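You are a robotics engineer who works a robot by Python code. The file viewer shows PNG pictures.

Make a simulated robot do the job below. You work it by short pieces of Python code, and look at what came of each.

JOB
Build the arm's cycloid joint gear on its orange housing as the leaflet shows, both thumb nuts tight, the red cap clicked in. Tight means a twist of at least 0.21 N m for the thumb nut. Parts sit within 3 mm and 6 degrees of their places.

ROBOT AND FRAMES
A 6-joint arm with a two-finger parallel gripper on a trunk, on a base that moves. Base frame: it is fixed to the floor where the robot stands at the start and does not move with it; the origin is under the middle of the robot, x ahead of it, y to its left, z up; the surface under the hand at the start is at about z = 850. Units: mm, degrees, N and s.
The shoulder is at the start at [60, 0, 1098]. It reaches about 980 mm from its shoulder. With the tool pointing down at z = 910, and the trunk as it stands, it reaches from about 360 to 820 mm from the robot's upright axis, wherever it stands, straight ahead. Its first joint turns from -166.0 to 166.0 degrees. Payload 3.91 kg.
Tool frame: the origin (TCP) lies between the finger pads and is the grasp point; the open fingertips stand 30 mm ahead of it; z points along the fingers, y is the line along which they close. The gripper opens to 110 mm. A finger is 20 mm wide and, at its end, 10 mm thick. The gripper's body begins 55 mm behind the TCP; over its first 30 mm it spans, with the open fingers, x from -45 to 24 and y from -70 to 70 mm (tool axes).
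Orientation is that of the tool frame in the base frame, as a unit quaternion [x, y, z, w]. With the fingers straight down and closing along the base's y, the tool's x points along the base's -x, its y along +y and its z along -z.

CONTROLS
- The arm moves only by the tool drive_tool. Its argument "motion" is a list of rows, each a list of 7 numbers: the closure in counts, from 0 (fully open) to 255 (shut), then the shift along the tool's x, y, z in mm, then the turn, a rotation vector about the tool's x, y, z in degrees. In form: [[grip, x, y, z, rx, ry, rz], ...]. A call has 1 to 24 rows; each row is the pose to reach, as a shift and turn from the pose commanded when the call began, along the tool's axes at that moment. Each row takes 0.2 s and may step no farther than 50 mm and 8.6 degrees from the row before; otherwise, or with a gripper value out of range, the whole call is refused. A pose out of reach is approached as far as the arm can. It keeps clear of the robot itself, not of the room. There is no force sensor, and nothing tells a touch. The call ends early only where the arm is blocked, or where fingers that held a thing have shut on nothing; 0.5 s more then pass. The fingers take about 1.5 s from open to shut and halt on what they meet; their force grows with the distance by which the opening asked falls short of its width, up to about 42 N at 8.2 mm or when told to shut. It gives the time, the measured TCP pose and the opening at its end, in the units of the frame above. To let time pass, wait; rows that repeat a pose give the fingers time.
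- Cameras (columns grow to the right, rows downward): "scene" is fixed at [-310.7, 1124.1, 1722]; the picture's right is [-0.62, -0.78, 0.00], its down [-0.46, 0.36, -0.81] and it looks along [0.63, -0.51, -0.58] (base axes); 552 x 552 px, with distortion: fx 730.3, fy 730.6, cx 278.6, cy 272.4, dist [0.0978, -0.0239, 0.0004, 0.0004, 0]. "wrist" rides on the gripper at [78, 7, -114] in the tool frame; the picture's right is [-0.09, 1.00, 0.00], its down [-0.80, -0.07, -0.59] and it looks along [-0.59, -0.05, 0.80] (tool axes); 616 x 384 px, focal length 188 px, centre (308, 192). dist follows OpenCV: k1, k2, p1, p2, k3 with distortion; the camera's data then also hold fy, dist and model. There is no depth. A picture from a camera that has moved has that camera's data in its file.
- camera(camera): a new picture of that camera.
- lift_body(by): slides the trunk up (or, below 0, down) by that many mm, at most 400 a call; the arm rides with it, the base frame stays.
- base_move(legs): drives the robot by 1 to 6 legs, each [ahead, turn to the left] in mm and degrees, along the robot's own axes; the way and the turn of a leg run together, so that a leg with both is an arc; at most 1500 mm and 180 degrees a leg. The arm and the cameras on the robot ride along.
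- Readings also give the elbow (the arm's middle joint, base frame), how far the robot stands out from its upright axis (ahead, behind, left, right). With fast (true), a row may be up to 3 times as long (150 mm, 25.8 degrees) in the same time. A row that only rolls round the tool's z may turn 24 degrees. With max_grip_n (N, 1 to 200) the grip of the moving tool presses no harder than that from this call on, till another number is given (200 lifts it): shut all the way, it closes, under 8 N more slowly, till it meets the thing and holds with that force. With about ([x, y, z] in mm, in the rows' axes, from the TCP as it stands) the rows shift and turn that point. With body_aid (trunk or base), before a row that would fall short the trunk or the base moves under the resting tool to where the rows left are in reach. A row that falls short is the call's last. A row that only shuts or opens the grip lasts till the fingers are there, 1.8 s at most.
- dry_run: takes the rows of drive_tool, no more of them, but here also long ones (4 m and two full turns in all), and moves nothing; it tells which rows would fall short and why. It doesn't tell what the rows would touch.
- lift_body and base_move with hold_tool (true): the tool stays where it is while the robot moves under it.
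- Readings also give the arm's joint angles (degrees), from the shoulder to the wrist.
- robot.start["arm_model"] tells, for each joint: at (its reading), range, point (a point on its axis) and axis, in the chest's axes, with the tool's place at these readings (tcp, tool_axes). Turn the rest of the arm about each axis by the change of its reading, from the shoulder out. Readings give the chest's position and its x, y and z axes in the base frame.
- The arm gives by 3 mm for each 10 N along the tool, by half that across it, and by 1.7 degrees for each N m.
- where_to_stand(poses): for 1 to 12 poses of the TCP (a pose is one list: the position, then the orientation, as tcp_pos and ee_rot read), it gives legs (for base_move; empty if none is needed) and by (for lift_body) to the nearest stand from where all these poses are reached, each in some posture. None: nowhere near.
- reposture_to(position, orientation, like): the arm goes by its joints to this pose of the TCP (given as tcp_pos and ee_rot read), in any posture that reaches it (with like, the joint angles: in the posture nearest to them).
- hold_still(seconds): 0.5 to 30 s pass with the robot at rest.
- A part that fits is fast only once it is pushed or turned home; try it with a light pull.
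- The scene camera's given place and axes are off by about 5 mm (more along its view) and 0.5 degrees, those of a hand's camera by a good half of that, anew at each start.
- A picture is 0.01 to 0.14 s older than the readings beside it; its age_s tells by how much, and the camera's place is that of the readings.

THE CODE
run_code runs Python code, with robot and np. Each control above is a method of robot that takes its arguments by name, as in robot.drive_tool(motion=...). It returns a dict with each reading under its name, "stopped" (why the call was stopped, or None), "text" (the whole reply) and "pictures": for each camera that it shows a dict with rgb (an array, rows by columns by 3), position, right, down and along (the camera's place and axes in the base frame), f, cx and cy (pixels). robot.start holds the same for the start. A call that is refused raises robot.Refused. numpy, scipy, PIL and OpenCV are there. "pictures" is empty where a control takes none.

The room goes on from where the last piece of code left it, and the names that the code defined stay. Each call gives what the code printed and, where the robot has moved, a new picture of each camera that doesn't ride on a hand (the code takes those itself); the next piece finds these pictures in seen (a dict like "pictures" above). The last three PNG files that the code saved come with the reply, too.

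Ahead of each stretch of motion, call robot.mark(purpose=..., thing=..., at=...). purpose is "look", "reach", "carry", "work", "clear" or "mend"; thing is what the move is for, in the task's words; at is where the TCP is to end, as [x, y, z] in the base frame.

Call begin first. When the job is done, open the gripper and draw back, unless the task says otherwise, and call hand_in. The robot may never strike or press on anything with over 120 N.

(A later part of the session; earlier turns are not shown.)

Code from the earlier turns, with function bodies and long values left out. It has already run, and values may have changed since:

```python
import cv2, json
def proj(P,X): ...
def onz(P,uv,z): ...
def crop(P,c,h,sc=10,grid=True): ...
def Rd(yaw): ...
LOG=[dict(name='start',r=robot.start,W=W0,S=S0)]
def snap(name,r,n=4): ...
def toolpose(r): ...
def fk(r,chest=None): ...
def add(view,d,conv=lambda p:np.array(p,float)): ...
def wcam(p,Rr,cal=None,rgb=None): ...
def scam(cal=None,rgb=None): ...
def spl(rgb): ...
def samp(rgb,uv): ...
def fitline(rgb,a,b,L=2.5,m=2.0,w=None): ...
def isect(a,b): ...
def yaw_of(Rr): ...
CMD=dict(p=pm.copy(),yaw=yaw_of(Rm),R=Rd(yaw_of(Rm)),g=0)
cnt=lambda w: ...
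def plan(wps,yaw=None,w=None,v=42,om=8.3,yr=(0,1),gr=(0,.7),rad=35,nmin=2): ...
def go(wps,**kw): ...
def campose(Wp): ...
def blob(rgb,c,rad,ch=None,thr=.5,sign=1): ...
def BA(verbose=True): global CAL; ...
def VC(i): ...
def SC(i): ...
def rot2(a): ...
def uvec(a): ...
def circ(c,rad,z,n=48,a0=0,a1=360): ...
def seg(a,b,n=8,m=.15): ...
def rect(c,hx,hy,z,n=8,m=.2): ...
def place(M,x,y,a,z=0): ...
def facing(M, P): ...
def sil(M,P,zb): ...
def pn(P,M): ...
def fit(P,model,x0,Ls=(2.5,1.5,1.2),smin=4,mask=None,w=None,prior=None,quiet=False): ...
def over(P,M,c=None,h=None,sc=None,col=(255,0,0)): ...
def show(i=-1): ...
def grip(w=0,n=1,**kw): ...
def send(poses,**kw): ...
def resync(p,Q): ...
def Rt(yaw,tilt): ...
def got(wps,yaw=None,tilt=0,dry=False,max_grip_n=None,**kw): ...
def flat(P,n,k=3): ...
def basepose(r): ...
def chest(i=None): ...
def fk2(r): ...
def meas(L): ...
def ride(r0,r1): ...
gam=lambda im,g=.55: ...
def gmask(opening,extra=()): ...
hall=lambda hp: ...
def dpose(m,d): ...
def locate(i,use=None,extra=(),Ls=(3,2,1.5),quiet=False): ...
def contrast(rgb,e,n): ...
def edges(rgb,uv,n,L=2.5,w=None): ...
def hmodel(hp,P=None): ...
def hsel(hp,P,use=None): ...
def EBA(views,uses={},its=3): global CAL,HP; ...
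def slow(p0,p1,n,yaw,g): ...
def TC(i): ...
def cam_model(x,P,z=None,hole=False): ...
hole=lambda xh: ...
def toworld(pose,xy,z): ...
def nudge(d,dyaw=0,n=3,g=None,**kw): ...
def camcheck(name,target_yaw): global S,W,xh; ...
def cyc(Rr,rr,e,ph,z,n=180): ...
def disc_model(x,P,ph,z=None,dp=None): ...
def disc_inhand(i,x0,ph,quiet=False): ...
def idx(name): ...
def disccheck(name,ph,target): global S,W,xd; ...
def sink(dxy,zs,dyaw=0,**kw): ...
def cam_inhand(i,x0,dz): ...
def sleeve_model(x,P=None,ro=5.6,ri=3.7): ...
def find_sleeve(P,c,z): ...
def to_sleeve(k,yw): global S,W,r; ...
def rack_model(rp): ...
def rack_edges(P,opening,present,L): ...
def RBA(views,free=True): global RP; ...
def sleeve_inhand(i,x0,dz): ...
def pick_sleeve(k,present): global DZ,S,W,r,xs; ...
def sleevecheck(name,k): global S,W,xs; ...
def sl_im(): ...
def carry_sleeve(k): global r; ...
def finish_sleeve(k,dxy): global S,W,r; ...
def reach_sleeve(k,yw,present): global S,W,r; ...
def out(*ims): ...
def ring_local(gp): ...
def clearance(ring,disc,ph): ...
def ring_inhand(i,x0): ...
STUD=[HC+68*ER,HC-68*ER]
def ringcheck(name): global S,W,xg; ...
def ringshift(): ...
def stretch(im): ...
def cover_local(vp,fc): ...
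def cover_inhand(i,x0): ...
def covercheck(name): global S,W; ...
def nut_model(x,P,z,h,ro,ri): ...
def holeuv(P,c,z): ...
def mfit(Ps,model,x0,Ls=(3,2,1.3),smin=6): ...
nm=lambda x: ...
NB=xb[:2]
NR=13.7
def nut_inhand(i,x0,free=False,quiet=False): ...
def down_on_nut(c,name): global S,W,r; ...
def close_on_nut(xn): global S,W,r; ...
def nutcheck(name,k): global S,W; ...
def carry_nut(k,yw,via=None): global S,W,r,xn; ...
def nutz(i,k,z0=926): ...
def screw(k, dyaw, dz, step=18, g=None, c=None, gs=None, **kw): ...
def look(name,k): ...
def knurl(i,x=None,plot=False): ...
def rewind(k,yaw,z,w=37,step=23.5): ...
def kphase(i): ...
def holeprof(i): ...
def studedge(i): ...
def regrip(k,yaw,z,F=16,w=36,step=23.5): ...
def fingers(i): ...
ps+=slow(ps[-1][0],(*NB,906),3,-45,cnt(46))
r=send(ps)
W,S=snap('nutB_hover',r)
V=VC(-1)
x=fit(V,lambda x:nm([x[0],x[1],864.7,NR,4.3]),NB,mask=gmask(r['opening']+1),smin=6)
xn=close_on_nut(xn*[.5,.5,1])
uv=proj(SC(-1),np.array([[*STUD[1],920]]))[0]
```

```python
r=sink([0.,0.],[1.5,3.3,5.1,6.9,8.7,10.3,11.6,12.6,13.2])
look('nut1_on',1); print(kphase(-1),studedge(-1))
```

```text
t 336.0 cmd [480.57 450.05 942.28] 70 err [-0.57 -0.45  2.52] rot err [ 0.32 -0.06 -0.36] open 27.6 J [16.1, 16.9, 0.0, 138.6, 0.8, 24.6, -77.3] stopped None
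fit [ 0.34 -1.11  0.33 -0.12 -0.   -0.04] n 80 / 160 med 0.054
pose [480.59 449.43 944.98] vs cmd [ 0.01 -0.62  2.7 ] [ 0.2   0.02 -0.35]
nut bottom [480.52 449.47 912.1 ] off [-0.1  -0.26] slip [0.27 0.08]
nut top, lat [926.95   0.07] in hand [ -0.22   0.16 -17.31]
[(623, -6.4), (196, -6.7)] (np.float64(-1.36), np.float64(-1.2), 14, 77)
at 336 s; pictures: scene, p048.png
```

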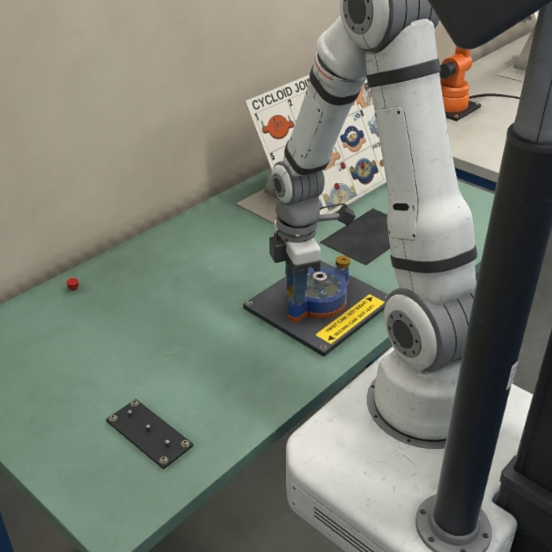

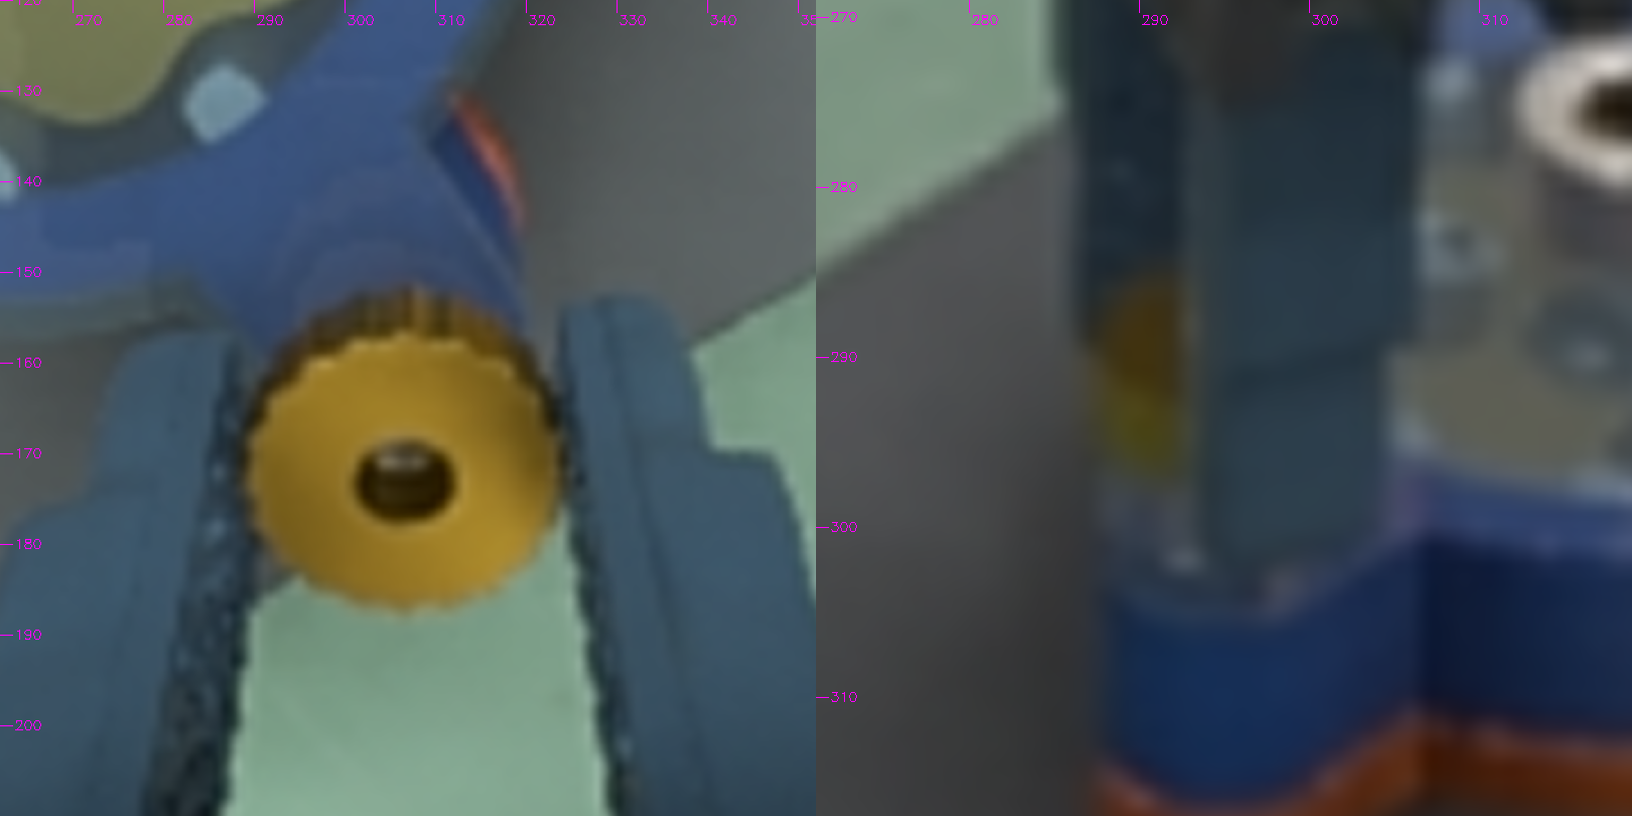

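```python
robot.mark(purpose='work',thing='second thumb nut',at=[*STUD[1],939])
C1=STUD[1]+[0,.2]
r=screw(1,-238,-1.3,step=19,c=C1)
xn=np.array([0.,0,-17.5])
look('nut1_t1',1); print(kphase(-1),studedge(-1))
```

```text
t 339.2 cmd [480.62 449.93 940.98] -168.0 err [-0.02  0.67  2.82] rot err [0.11 0.01 0.06] open 27.7 J [16.0, 17.0, 0.0, 138.6, 0.5, 24.4, 160.7] stopped None
fit [ 0.36 -1.53 -0.23 -0.    0.03  0.04] n 80 / 160 med 0.114
pose [480.99 449.3  943.59] vs cmd [ 0.37 -0.63  2.61] [0.19 0.01 0.11]
nut bottom [480.98 449.4  911.19] off [ 0.37 -0.33] slip [-0.04  0.04]
nut top, lat [925.48   0.45] in hand [  0.49  -0.03 -18.45]
[(1126, -4.8), (175, -5.9)] (np.float64(-2.98), np.float64(-2.58), 4, 8)
at 339 s; pictures: scene, p049.png
```

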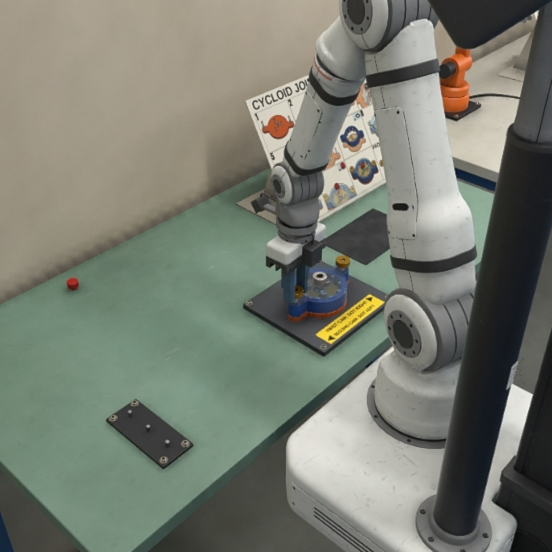

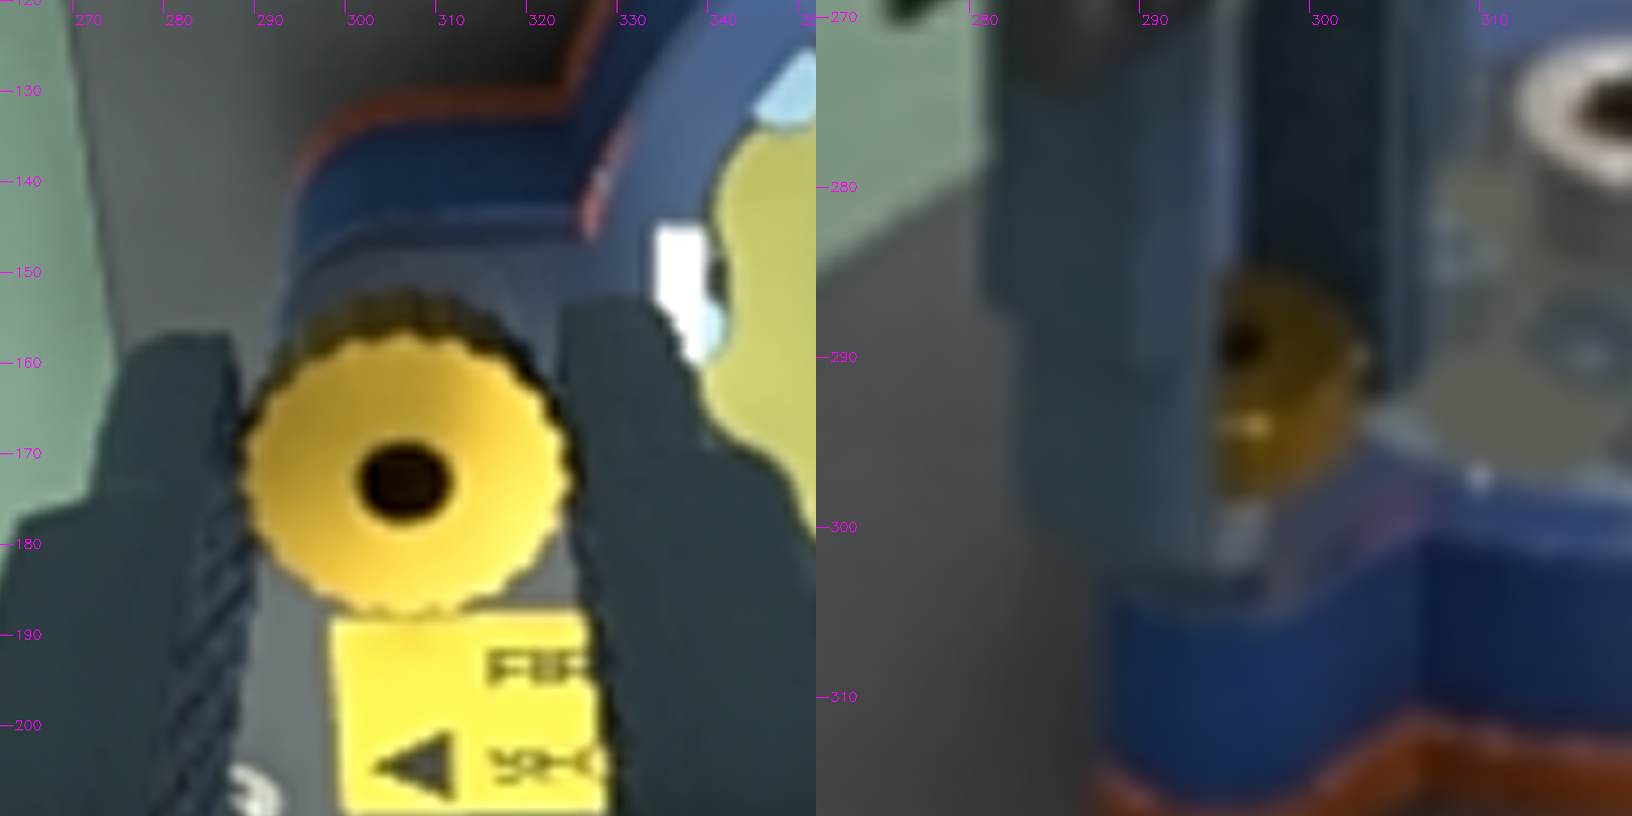

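```python
r=regrip(1,156,941.8); W,S=snap('nut1_g2',r); print(kphase(-1),studedge(-1))
r=screw(1,-324,-1.3,step=21,c=C1)
look('nut1_t2',1); print(kphase(-1),studedge(-1))
```

```text
t 343.9 cmd [480.62 449.93 941.8 ] 156 err [-0.42  0.27  1.9 ] rot err [0.02 0.11 0.1 ] open 27.1 J [15.7, 17.1, 0.0, 138.7, -0.3, 24.2, -162.4] stopped None
[(588, -6.6), (270, -4.7)] (np.float64(-1.08), np.float64(-0.94), 4, 110)
t 347.7 cmd [480.62 449.93 940.5 ] -168.0 err [-0.82 -1.33  1.4 ] rot err [ 0.1   0.13 -0.07] open 26.7 J [16.0, 17.3, 0.0, 138.7, 0.2, 24.2, 161.2] stopped None
fit [ 0.63 -0.96  0.21 -0.04 -0.01 -0.04] n 78 / 160 med 0.126
pose [480.16 449.15 941.6 ] vs cmd [-0.46 -0.78  1.1 ] [ 0.05  0.14 -0.14]
nut bottom [480.08 449.17 909.2 ] off [-0.54 -0.56] slip [-0.43  0.  ]
nut top, lat [924.4    0.46] in hand [ -0.59   0.01 -17.24]
[(1277, -0.8), (272, -0.2)] (np.float64(-0.32), np.float64(-0.22), 0, 26)
at 348 s; pictures: scene, p050.png
```

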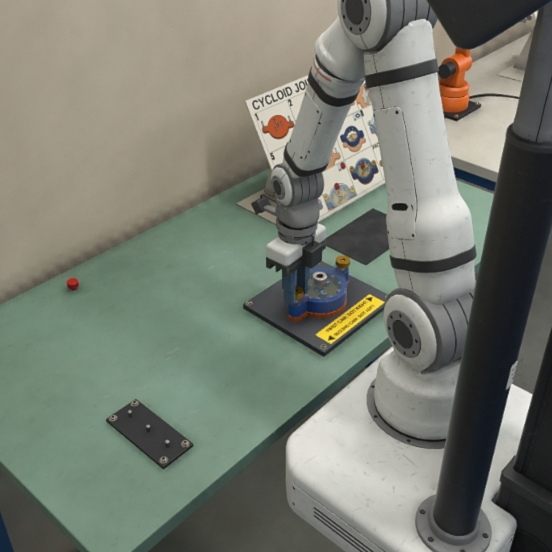

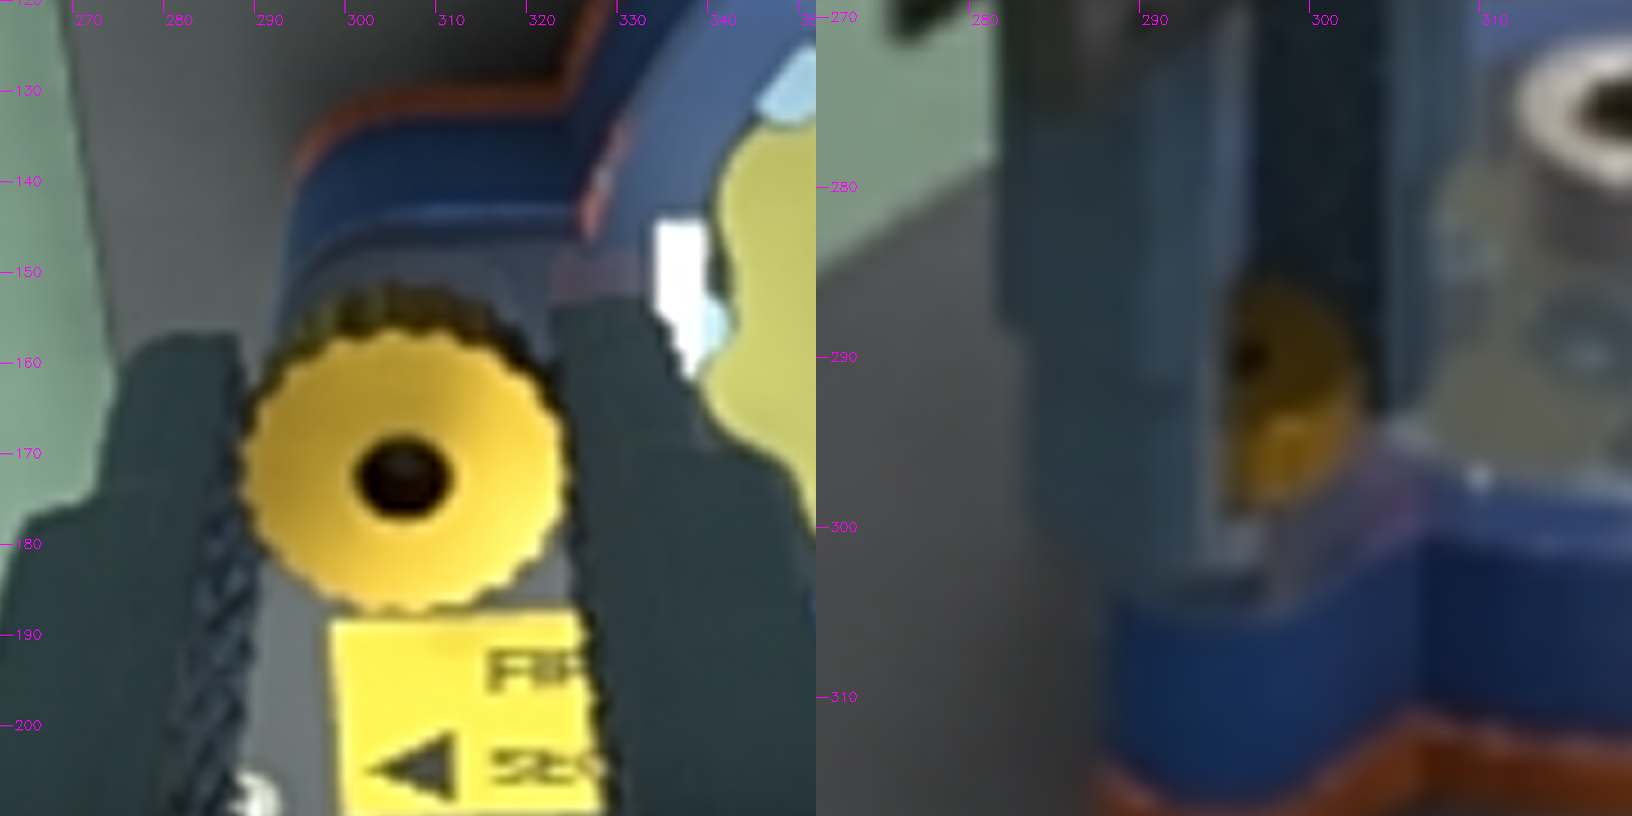

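```python
for j,z in ((3,940.7),(4,939.7)):
    r=regrip(1,156,z); W,S=snap('nut1_g%d'%j,r); print(kphase(-1),studedge(-1))
    r=screw(1,-324,-1.2,step=21,c=C1)
    look('nut1_t%d'%j,1); print(kphase(-1),studedge(-1))
    lag=np.degrees((LOG[-1]['pose'][1]*CMD['R'].inv()).as_rotvec())[2]
    if r['stopped'] or lag>.35: break
```

```text
t 352.8 cmd [480.62 449.93 940.7 ] 156 err [-0.32 -0.23 -0.3 ] rot err [-0.02  0.47  0.1 ] open 26.8 J [15.7, 17.5, 0.0, 138.6, -0.3, 24.2, -162.3] stopped None
[(474, -2.4), (368, -2.6)] (np.float64(-0.16), np.float64(-0.08), 1, 109)
t 356.7 cmd [480.62 449.93 939.5 ] -168.0 err [-0.02 -0.23  0.5 ] rot err [-0.04  0.34 -0.41] open 26.7 J [15.7, 17.7, 0.0, 138.6, -0.3, 24.0, 162.2] stopped None
fit [ 0.66 -1.59 -0.08 -0.08 -0.01 -0.04] n 73 / 160 med 0.12
pose [480.72 449.35 939.57] vs cmd [ 0.1  -0.57  0.07] [-0.13  0.26 -0.47]
nut bottom [480.57 449.28 907.17] off [-0.05 -0.45] slip [ 0.65 -0.03]
nut top, lat [923.21   0.44] in hand [  0.29  -0.01 -16.91]
[(1190, -2.1), (279, -2.7)] (np.float64(0.42), np.float64(0.44), -1, 175)
t 361.4 cmd [480.62 449.93 939.7 ] 156 err [ 0.08 -0.03  0.4 ] rot err [0.14 0.09 0.1 ] open 27.1 J [15.9, 17.6, 0.0, 138.7, 0.2, 23.7, -163.0] stopped None
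[(533, -3.7), (235, -4.3)] (np.float64(0.3), np.float64(0.46), -2, 172)
t 365.2 cmd [480.62 449.93 938.5 ] -168.0 err [0.18 0.77 0.  ] rot err [ 0.25 -0.2  -0.18] open 27.0 J [15.9, 17.6, 0.0, 138.9, 0.4, 23.2, 161.0] stopped None
fit [ 0.41 -1.22 -0.02 -0.12 -0.   -0.11] n 73 / 160 med 0.099
pose [481.35 449.46 938.68] vs cmd [ 0.73 -0.47  0.18] [ 0.04 -0.25 -0.22]
nut bottom [481.49 449.48 906.28] off [ 0.88 -0.24] slip [1.45 0.03]
nut top, lat [922.31   0.47] in hand [  1.22   0.05 -17.11]
[(1077, -2.7), (283, -3.6)] (np.float64(0.84), np.float64(1.04), -5, 158)
at 365 s; pictures: scene, p051.png, p052.png
```

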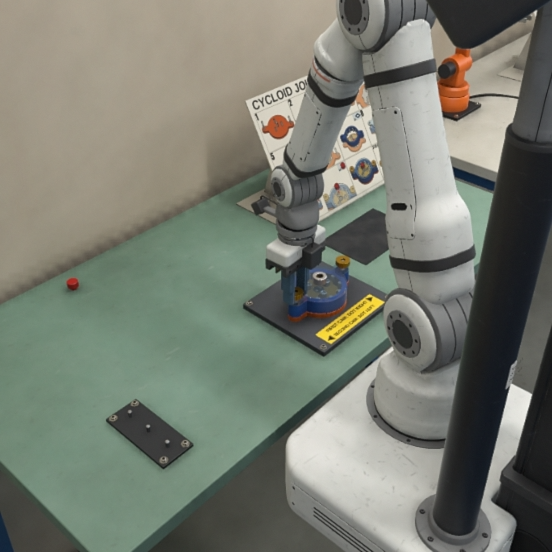

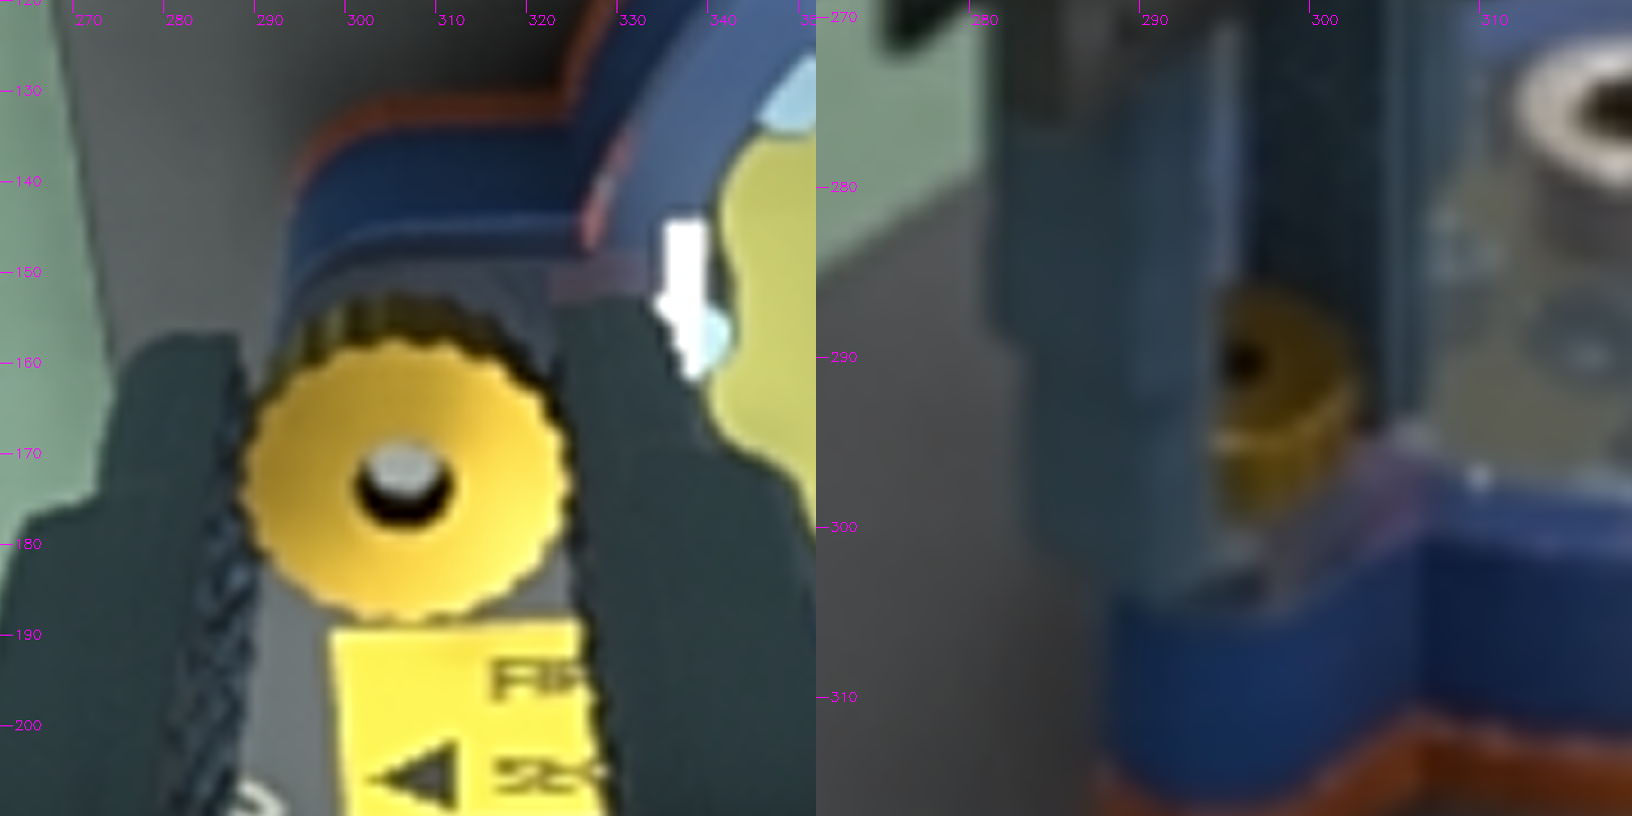

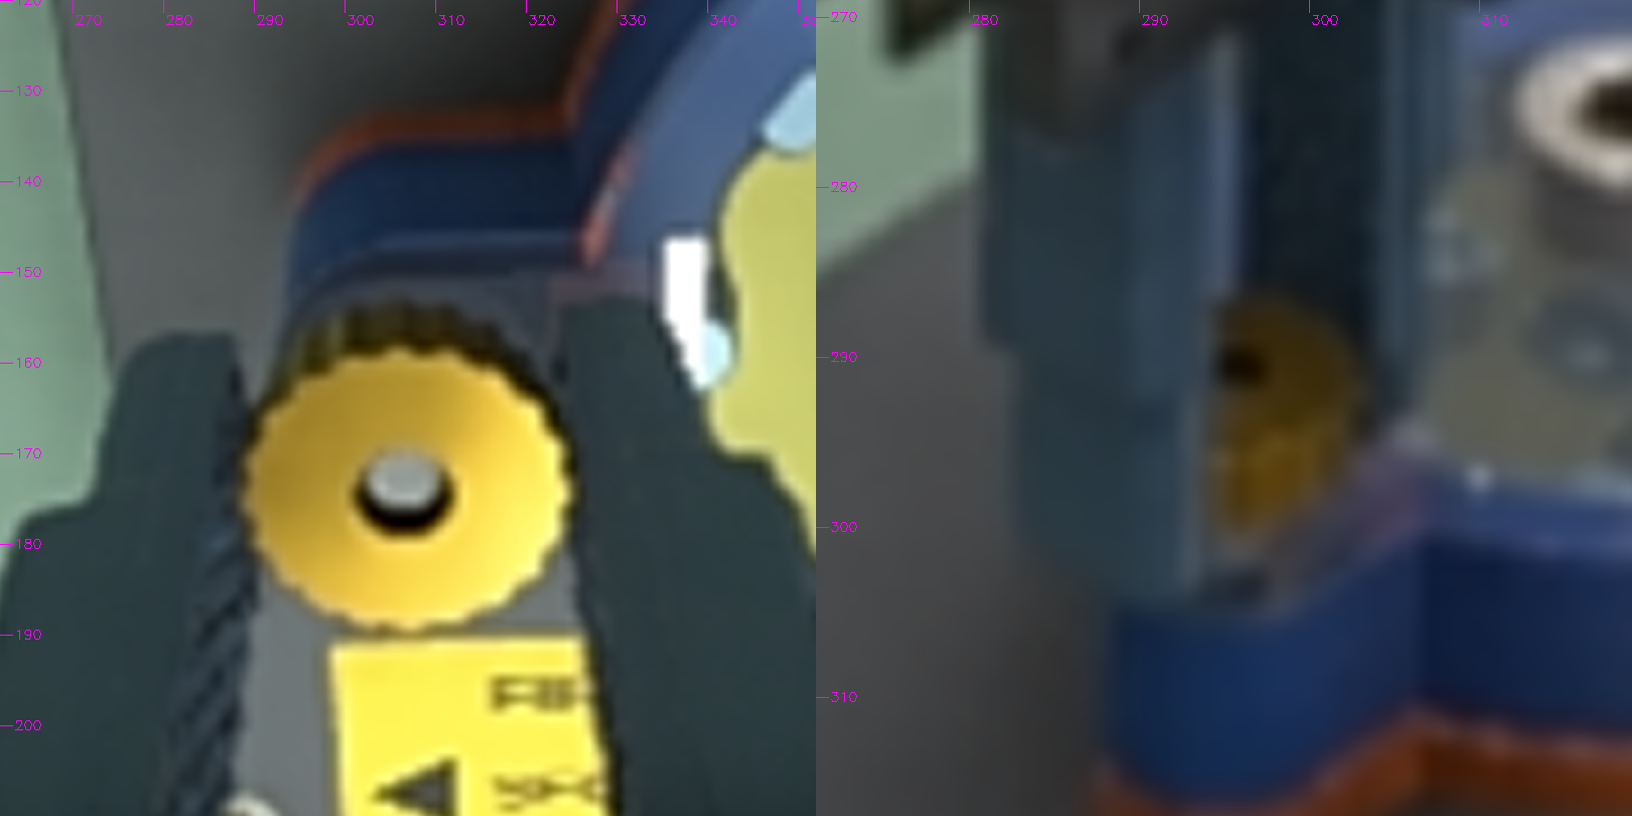

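```python
r=regrip(1,156,939.6,F=32); W,S=snap('nut1_g5',r); print(kphase(-1),studedge(-1))
r=screw(1,-262,-.9,step=20,c=C1)
look('nut1_t5',1); print(kphase(-1),studedge(-1))
```

```text
t 370.0 cmd [480.62 449.93 939.6 ] 156 err [-0.32  0.77  0.7 ] rot err [0.05 0.22 0.21] open 26.9 J [15.8, 17.5, 0.0, 138.7, 0.1, 23.9, -162.9] stopped None
[(434, -5.3), (215, -4.7)] (np.float64(0.9), np.float64(1.02), 1, 159)
t 373.4 cmd [480.62 449.93 938.7 ] -106.0 err [0.18 0.17 0.2 ] rot err [ 0.18  0.14 -0.01] open 26.6 J [15.9, 17.6, 0.0, 138.7, 0.3, 23.8, 99.1] stopped None
fit [ 0.31 -0.44  0.48 -0.    0.    0.02] n 51 / 140 med 0.062
pose [481.03 449.92 939.69] vs cmd [ 0.41 -0.01  0.99] [ 0.12  0.13 -0.03]
nut bottom [480.95 449.99 907.29] off [0.34 0.26] slip [-0.06 -0.06]
nut top, lat [921.52   0.18] in hand [  0.81  -0.14 -18.97]
[(640, -8.2), (363, -7.1)] (np.float64(1.46), np.float64(1.6), -1, 187)
at 373 s; pictures: scene, p053.png
```

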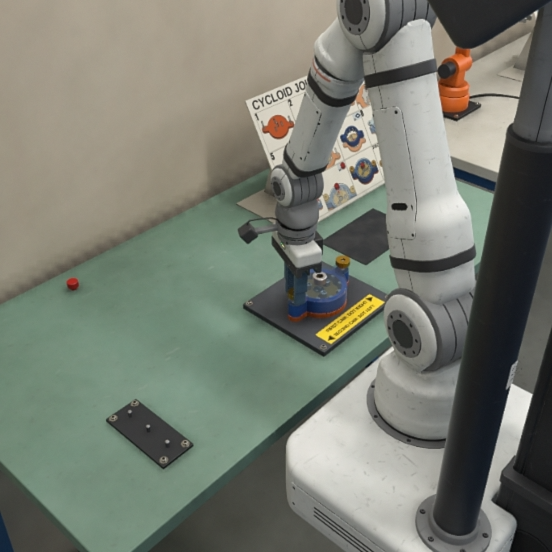

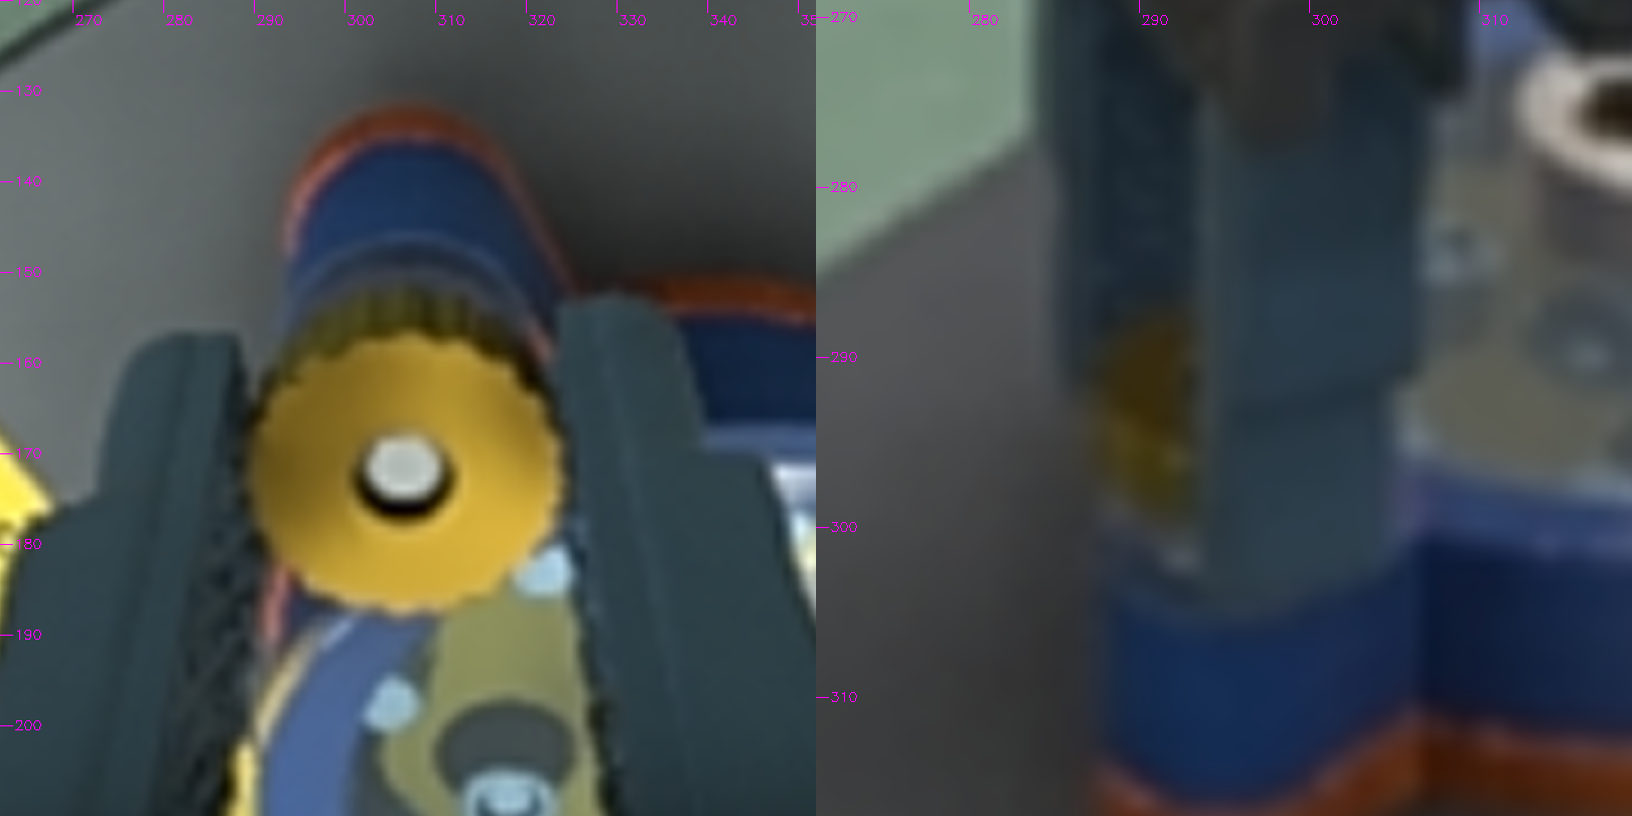

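```python
r=screw(1,-13,0,step=4,c=C1)
look('nut1_t6',1); print(kphase(-1),studedge(-1))
```

```text
t 374.7 cmd [480.62 449.93 938.7 ] -119.0 err [ 0.18 -0.23  0.1 ] rot err [0.24 0.27 0.85] open 26.6 J [16.0, 17.7, 0.0, 138.6, 0.4, 23.9, 111.1] stopped None
fit [ 0.31 -0.5   0.86 -0.01 -0.01 -0.02] n 46 / 140 med 0.062
pose [480.88 449.38 939.78] vs cmd [ 0.27 -0.55  1.08] [0.2  0.2  0.74]
nut bottom [480.77 449.49 907.38] off [ 0.15 -0.24] slip [-0.36 -0.01]
nut top, lat [921.94   0.26] in hand [ -0.02  -0.04 -18.08]
[(584, -1.4), (308, -1.2)] (np.float64(1.76), np.float64(1.76), 3, 226)
at 375 s; pictures: scene, p054.png
```

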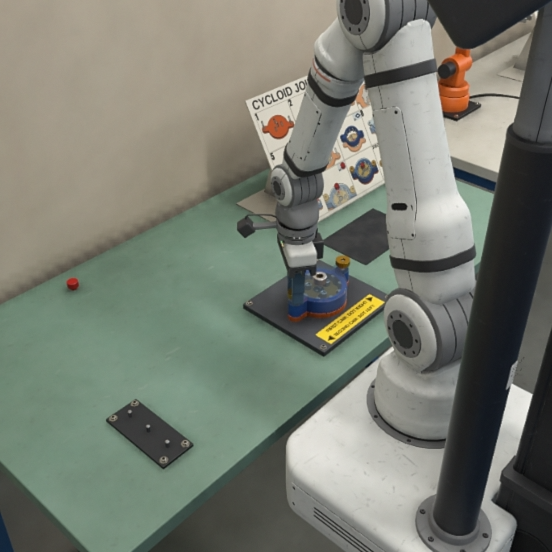

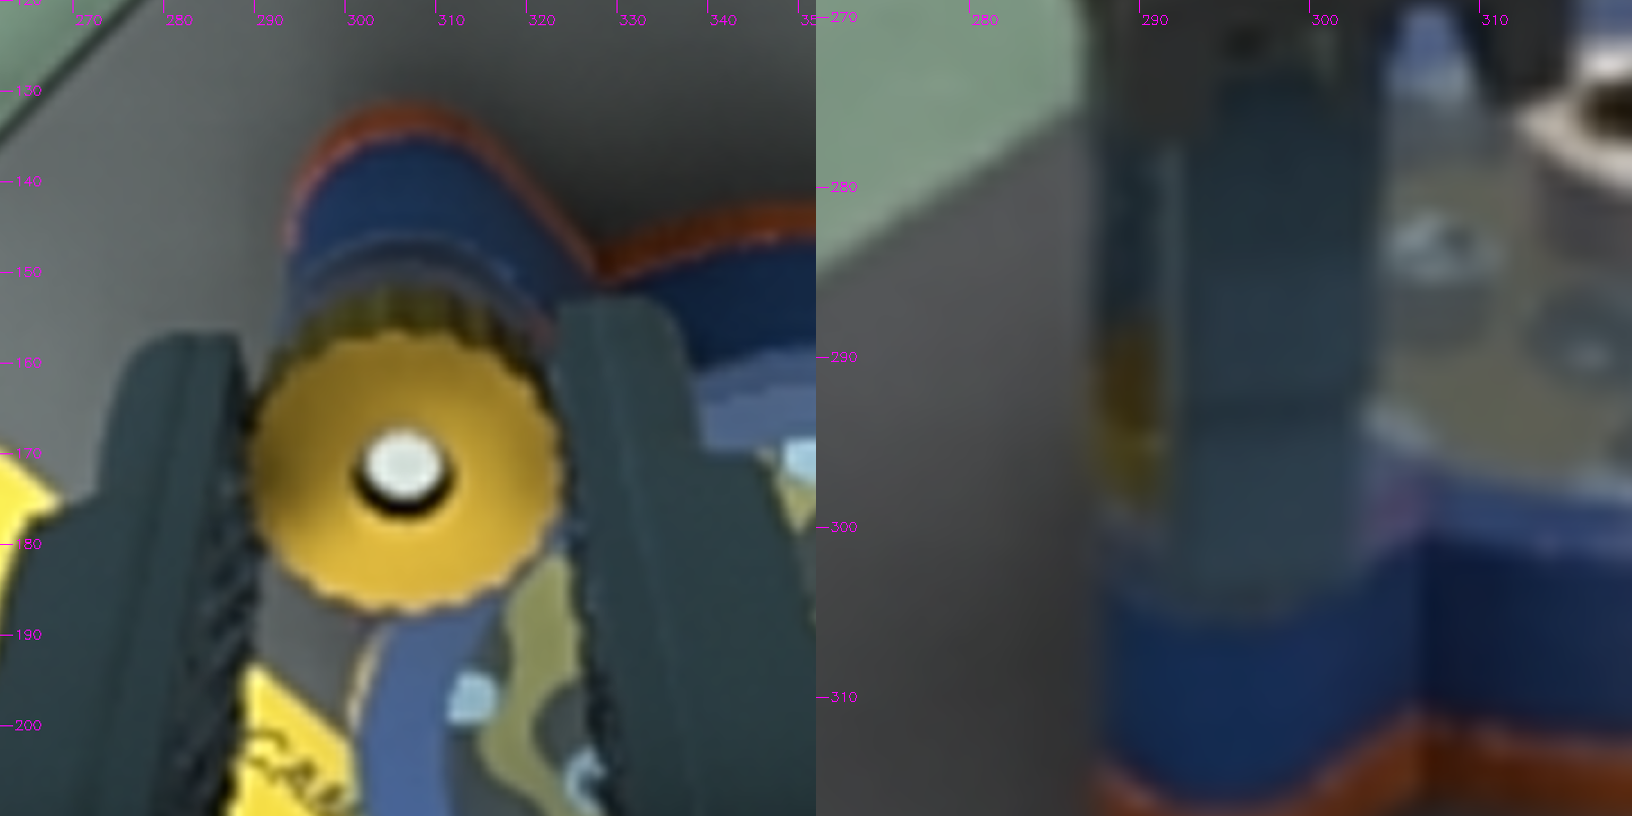

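```python
r=screw(1,-8,0,step=4,c=C1)
look('nut1_t7',1); print(kphase(-1),studedge(-1))
# red cap: where and what shape
S_=SC(-1); c=blob(S['rgb'],(72.5,283),9,ch=[1,-1,0]); print(c,onz(S_,c,862))
ims=[crop(S,(72,284),12,24)[0]]
for i in (0,3,idx('c')):
    uv=proj(VC(i),np.array([[830.7,720.9,862]]))[0]; print(i,uv); ims.append(crop(LOG[i]['W'],uv,18,16)[0])
out(*ims)
for i,L in enumerate(LOG):
    try: V=VC(i)
    except Exception as e: continue
    d=np.array([830.7,720.9,862])-V['position']
    if d@V['along']>50:
        uv=proj(V,np.array([[830.7,720.9,862]]))[0]
        if 5<uv[0]<611 and 5<uv[1]<379 and np.linalg.norm(d)<800: print(i,L['name'],uv,round(np.linalg.norm(d)))
```

```text
t 375.7 cmd [480.62 449.93 938.7 ] -127.0 err [0.38 0.37 0.  ] rot err [-0.1  -0.05  0.59] open 26.7 J [15.7, 17.7, 0.0, 138.7, -0.2, 23.7, 120.1] stopped None
fit [-0.   -0.94  0.47 -0.03 -0.02 -0.04] n 39 / 140 med 0.063
pose [481.09 449.81 939.51] vs cmd [ 0.47 -0.12  0.81] [-0.08 -0.02  0.54]
nut bottom [481.1  449.76 907.11] off [0.48 0.03] slip [ 0.37 -0.02]
nut top, lat [922.02   0.34] in hand [  1.47  -0.1  -19.3 ]
[(658, 6.4), (186, 5.2)] (np.float64(1.68), np.float64(1.64), 6, 246)
[ 72.35 282.61] [832.48 720.84 862.  ]
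0 [557.41 226.7 ]
3 [ 25.15 242.53]
25 [ 21.36 255.02]
1 stand [305.3  231.95] 565
3 cam2down [ 25.15 242.53] 362
4 cam2grip [ 24.41 242.74] 362
5 cam2over [138.19 285.13] 574
6 lost [138.16 284.81] 574
7 search1 [347.92 213.76] 666
19 stand2 [412.45 245.15] 482
20 rim [370.93 326.23] 444
21 tipped [355.62 314.64] 448
22 cam2down2 [ 39.32 267.33] 403
23 a [ 15.14 258.91] 399
24 b [ 16.29 257.95] 399
25 c [ 21.36 255.02] 401
26 camA_over [133.53 301.12] 565
27 camA_2 [129.57 301.12] 564
28 camA_3 [126.73 305.12] 562
29 camA_4 [119.75 314.95] 556
30 camA_rel [120.05 315.32] 556
41 camB_over [353.22 325.13] 577
42 camB_2 [351.34 326.14] 576
43 camB_3 [351.68 328.21] 576
44 camB_4 [352.76 333.48] 572
45 camB_rel [350.98 333.7 ] 572
46 brass_hover [210.44 265.91] 311
47 brass_grip [205.95 281.07] 303
48 brass_lift [208.38 275.  ] 305
49 brass_over [381.34 326.71] 575
50 brass_2 [383.44 332.71] 571
51 brass_rel [383.6  332.87] 571
56 sl0_over [241.33 318.77] 597
57 sl0_2 [241.3 319.7] 595
58 sl0_3 [240.11 322.87] 594
59 sl0_4 [238.34 329.85] 589
60 sl0_rel [238.32 329.97] 589
61 sl1_down [147.83 311.73] 500
62 sl1_grip [148.   311.91] 500
63 sl1_lift [156.74 297.34] 507
64 sl1_over [345.77 315.62] 566
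65 sl1_3 [346.38 320.43] 562
66 sl1_4 [347.4  326.88] 559
67 sl1_rel [347.49 327.13] 559
68 sl2_down [296.02 339.75] 558
69 sl2_grip [296.06 339.57] 558
70 sl2_lift [295.77 327.99] 565
71 sl2_over [479.83 291.73] 575
72 sl2_3 [482.75 296.  ] 572
73 sl2_4 [488.45 303.46] 567
74 sl2_rel [488.56 303.7 ] 567
75 stack [475.89 270.29] 558
76 ring_hover [422.67 226.11] 295
77 ring_grip [442.33 248.1 ] 273
78 ring_lift [437.66 241.63] 276
92 nutA_hover [492.11 337.67] 733
93 nutA_down [502.46 350.5 ] 727
94 nut_grip [502.4  350.26] 728
95 nut_lift [500.09 346.47] 729
100 nut0_t1 [526.94 283.87] 598
121 nut1_over [223.91 300.79] 551
122 nut1_on [221.98 306.5 ] 547
at 376 s; pictures: scene, p055.png, p056.png
```

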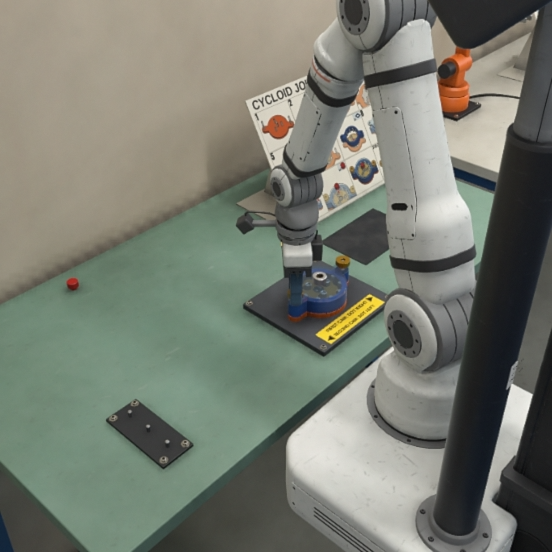

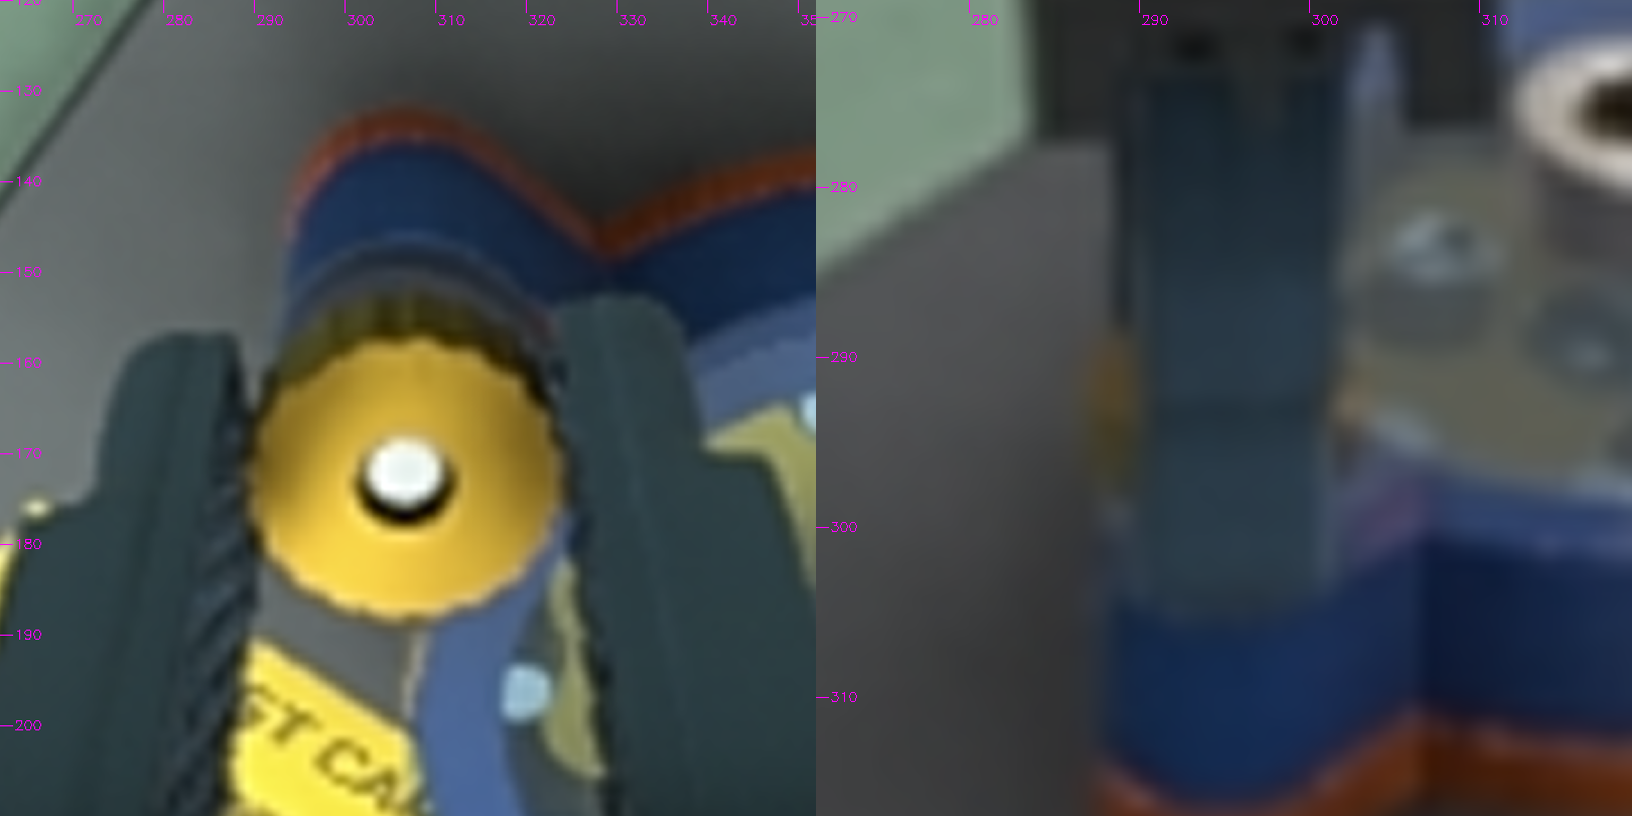

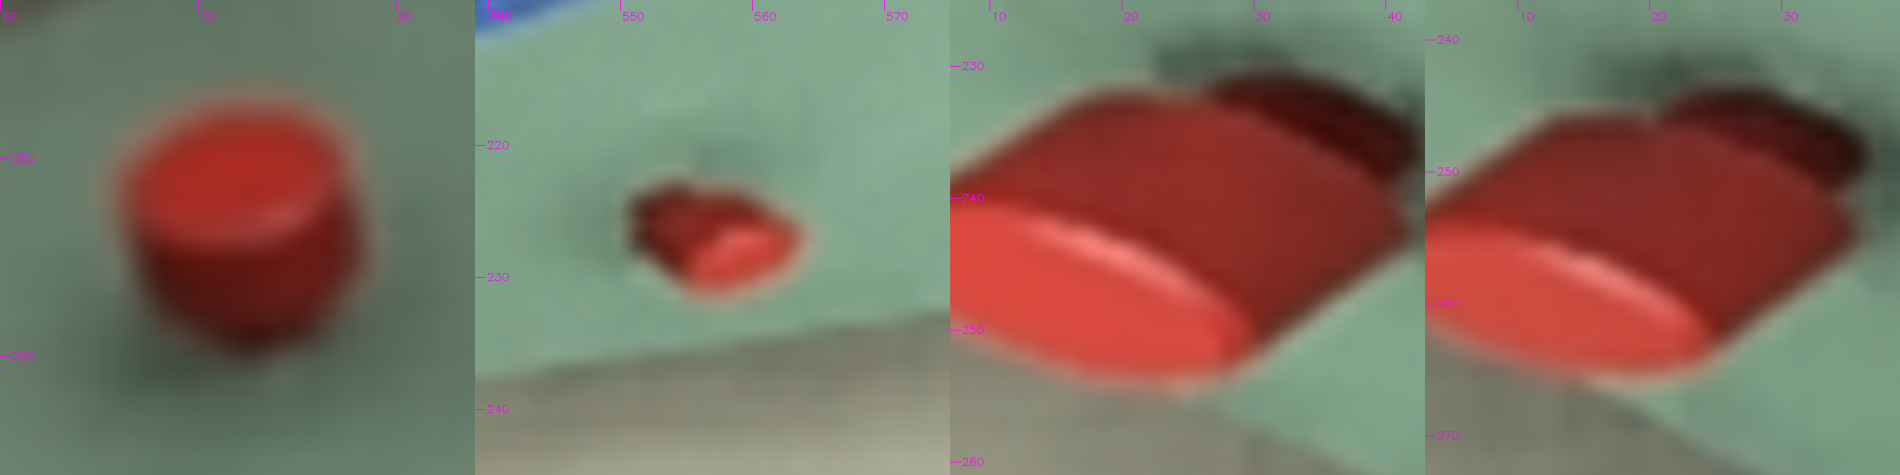

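```python
def capm(x,P,zb=849.8):
    d=P['position'][:2]-x[:2]; a=np.degrees(np.arctan2(d[1],d[0]))
    return np.vstack([circ(x[:2],x[3],x[2],60),circ(x[:2],x[3],x[4],24,a-75,a+75),circ(x[:2],x[5],zb,16,a-60,a+60)])
ims=[]
for i in (3,22,25):
    V=VC(i); best=None
    x=fit(V,lambda x:capm(x,V),[831,721,869.8,11,857.8,7],Ls=(4,3,2,1.5),prior=[3,3,5,3,5,3],smin=5)
    ims.append(over(V,capm(x,V),h=28,sc=10))
out(*ims)
# wall line from the scene picture
print(onz(S_,np.array([0.,305]),849.8),onz(S_,np.array([130.,238]),849.8),onz(S_,np.array([255.,174]),849.8))
out(crop(S,(100,260),(100,70),6)[0],crop(S,(338,185),45,10)[0])
```

```text
fit [833.72 720.12 867.79  11.36 856.73   6.15] n 88 / 100 med 0.171
fit [833.79 721.14 867.99  11.23 856.88   5.65] n 100 / 100 med 0.173
fit [834.26 721.04 868.19  11.21 857.05   5.37] n 82 / 100 med 0.131
[868.6  851.23 849.8 ] [918.15 547.81 849.8 ] [976.65 164.8  849.8 ]
at 376 s; pictures: p057.png, p058.png
```

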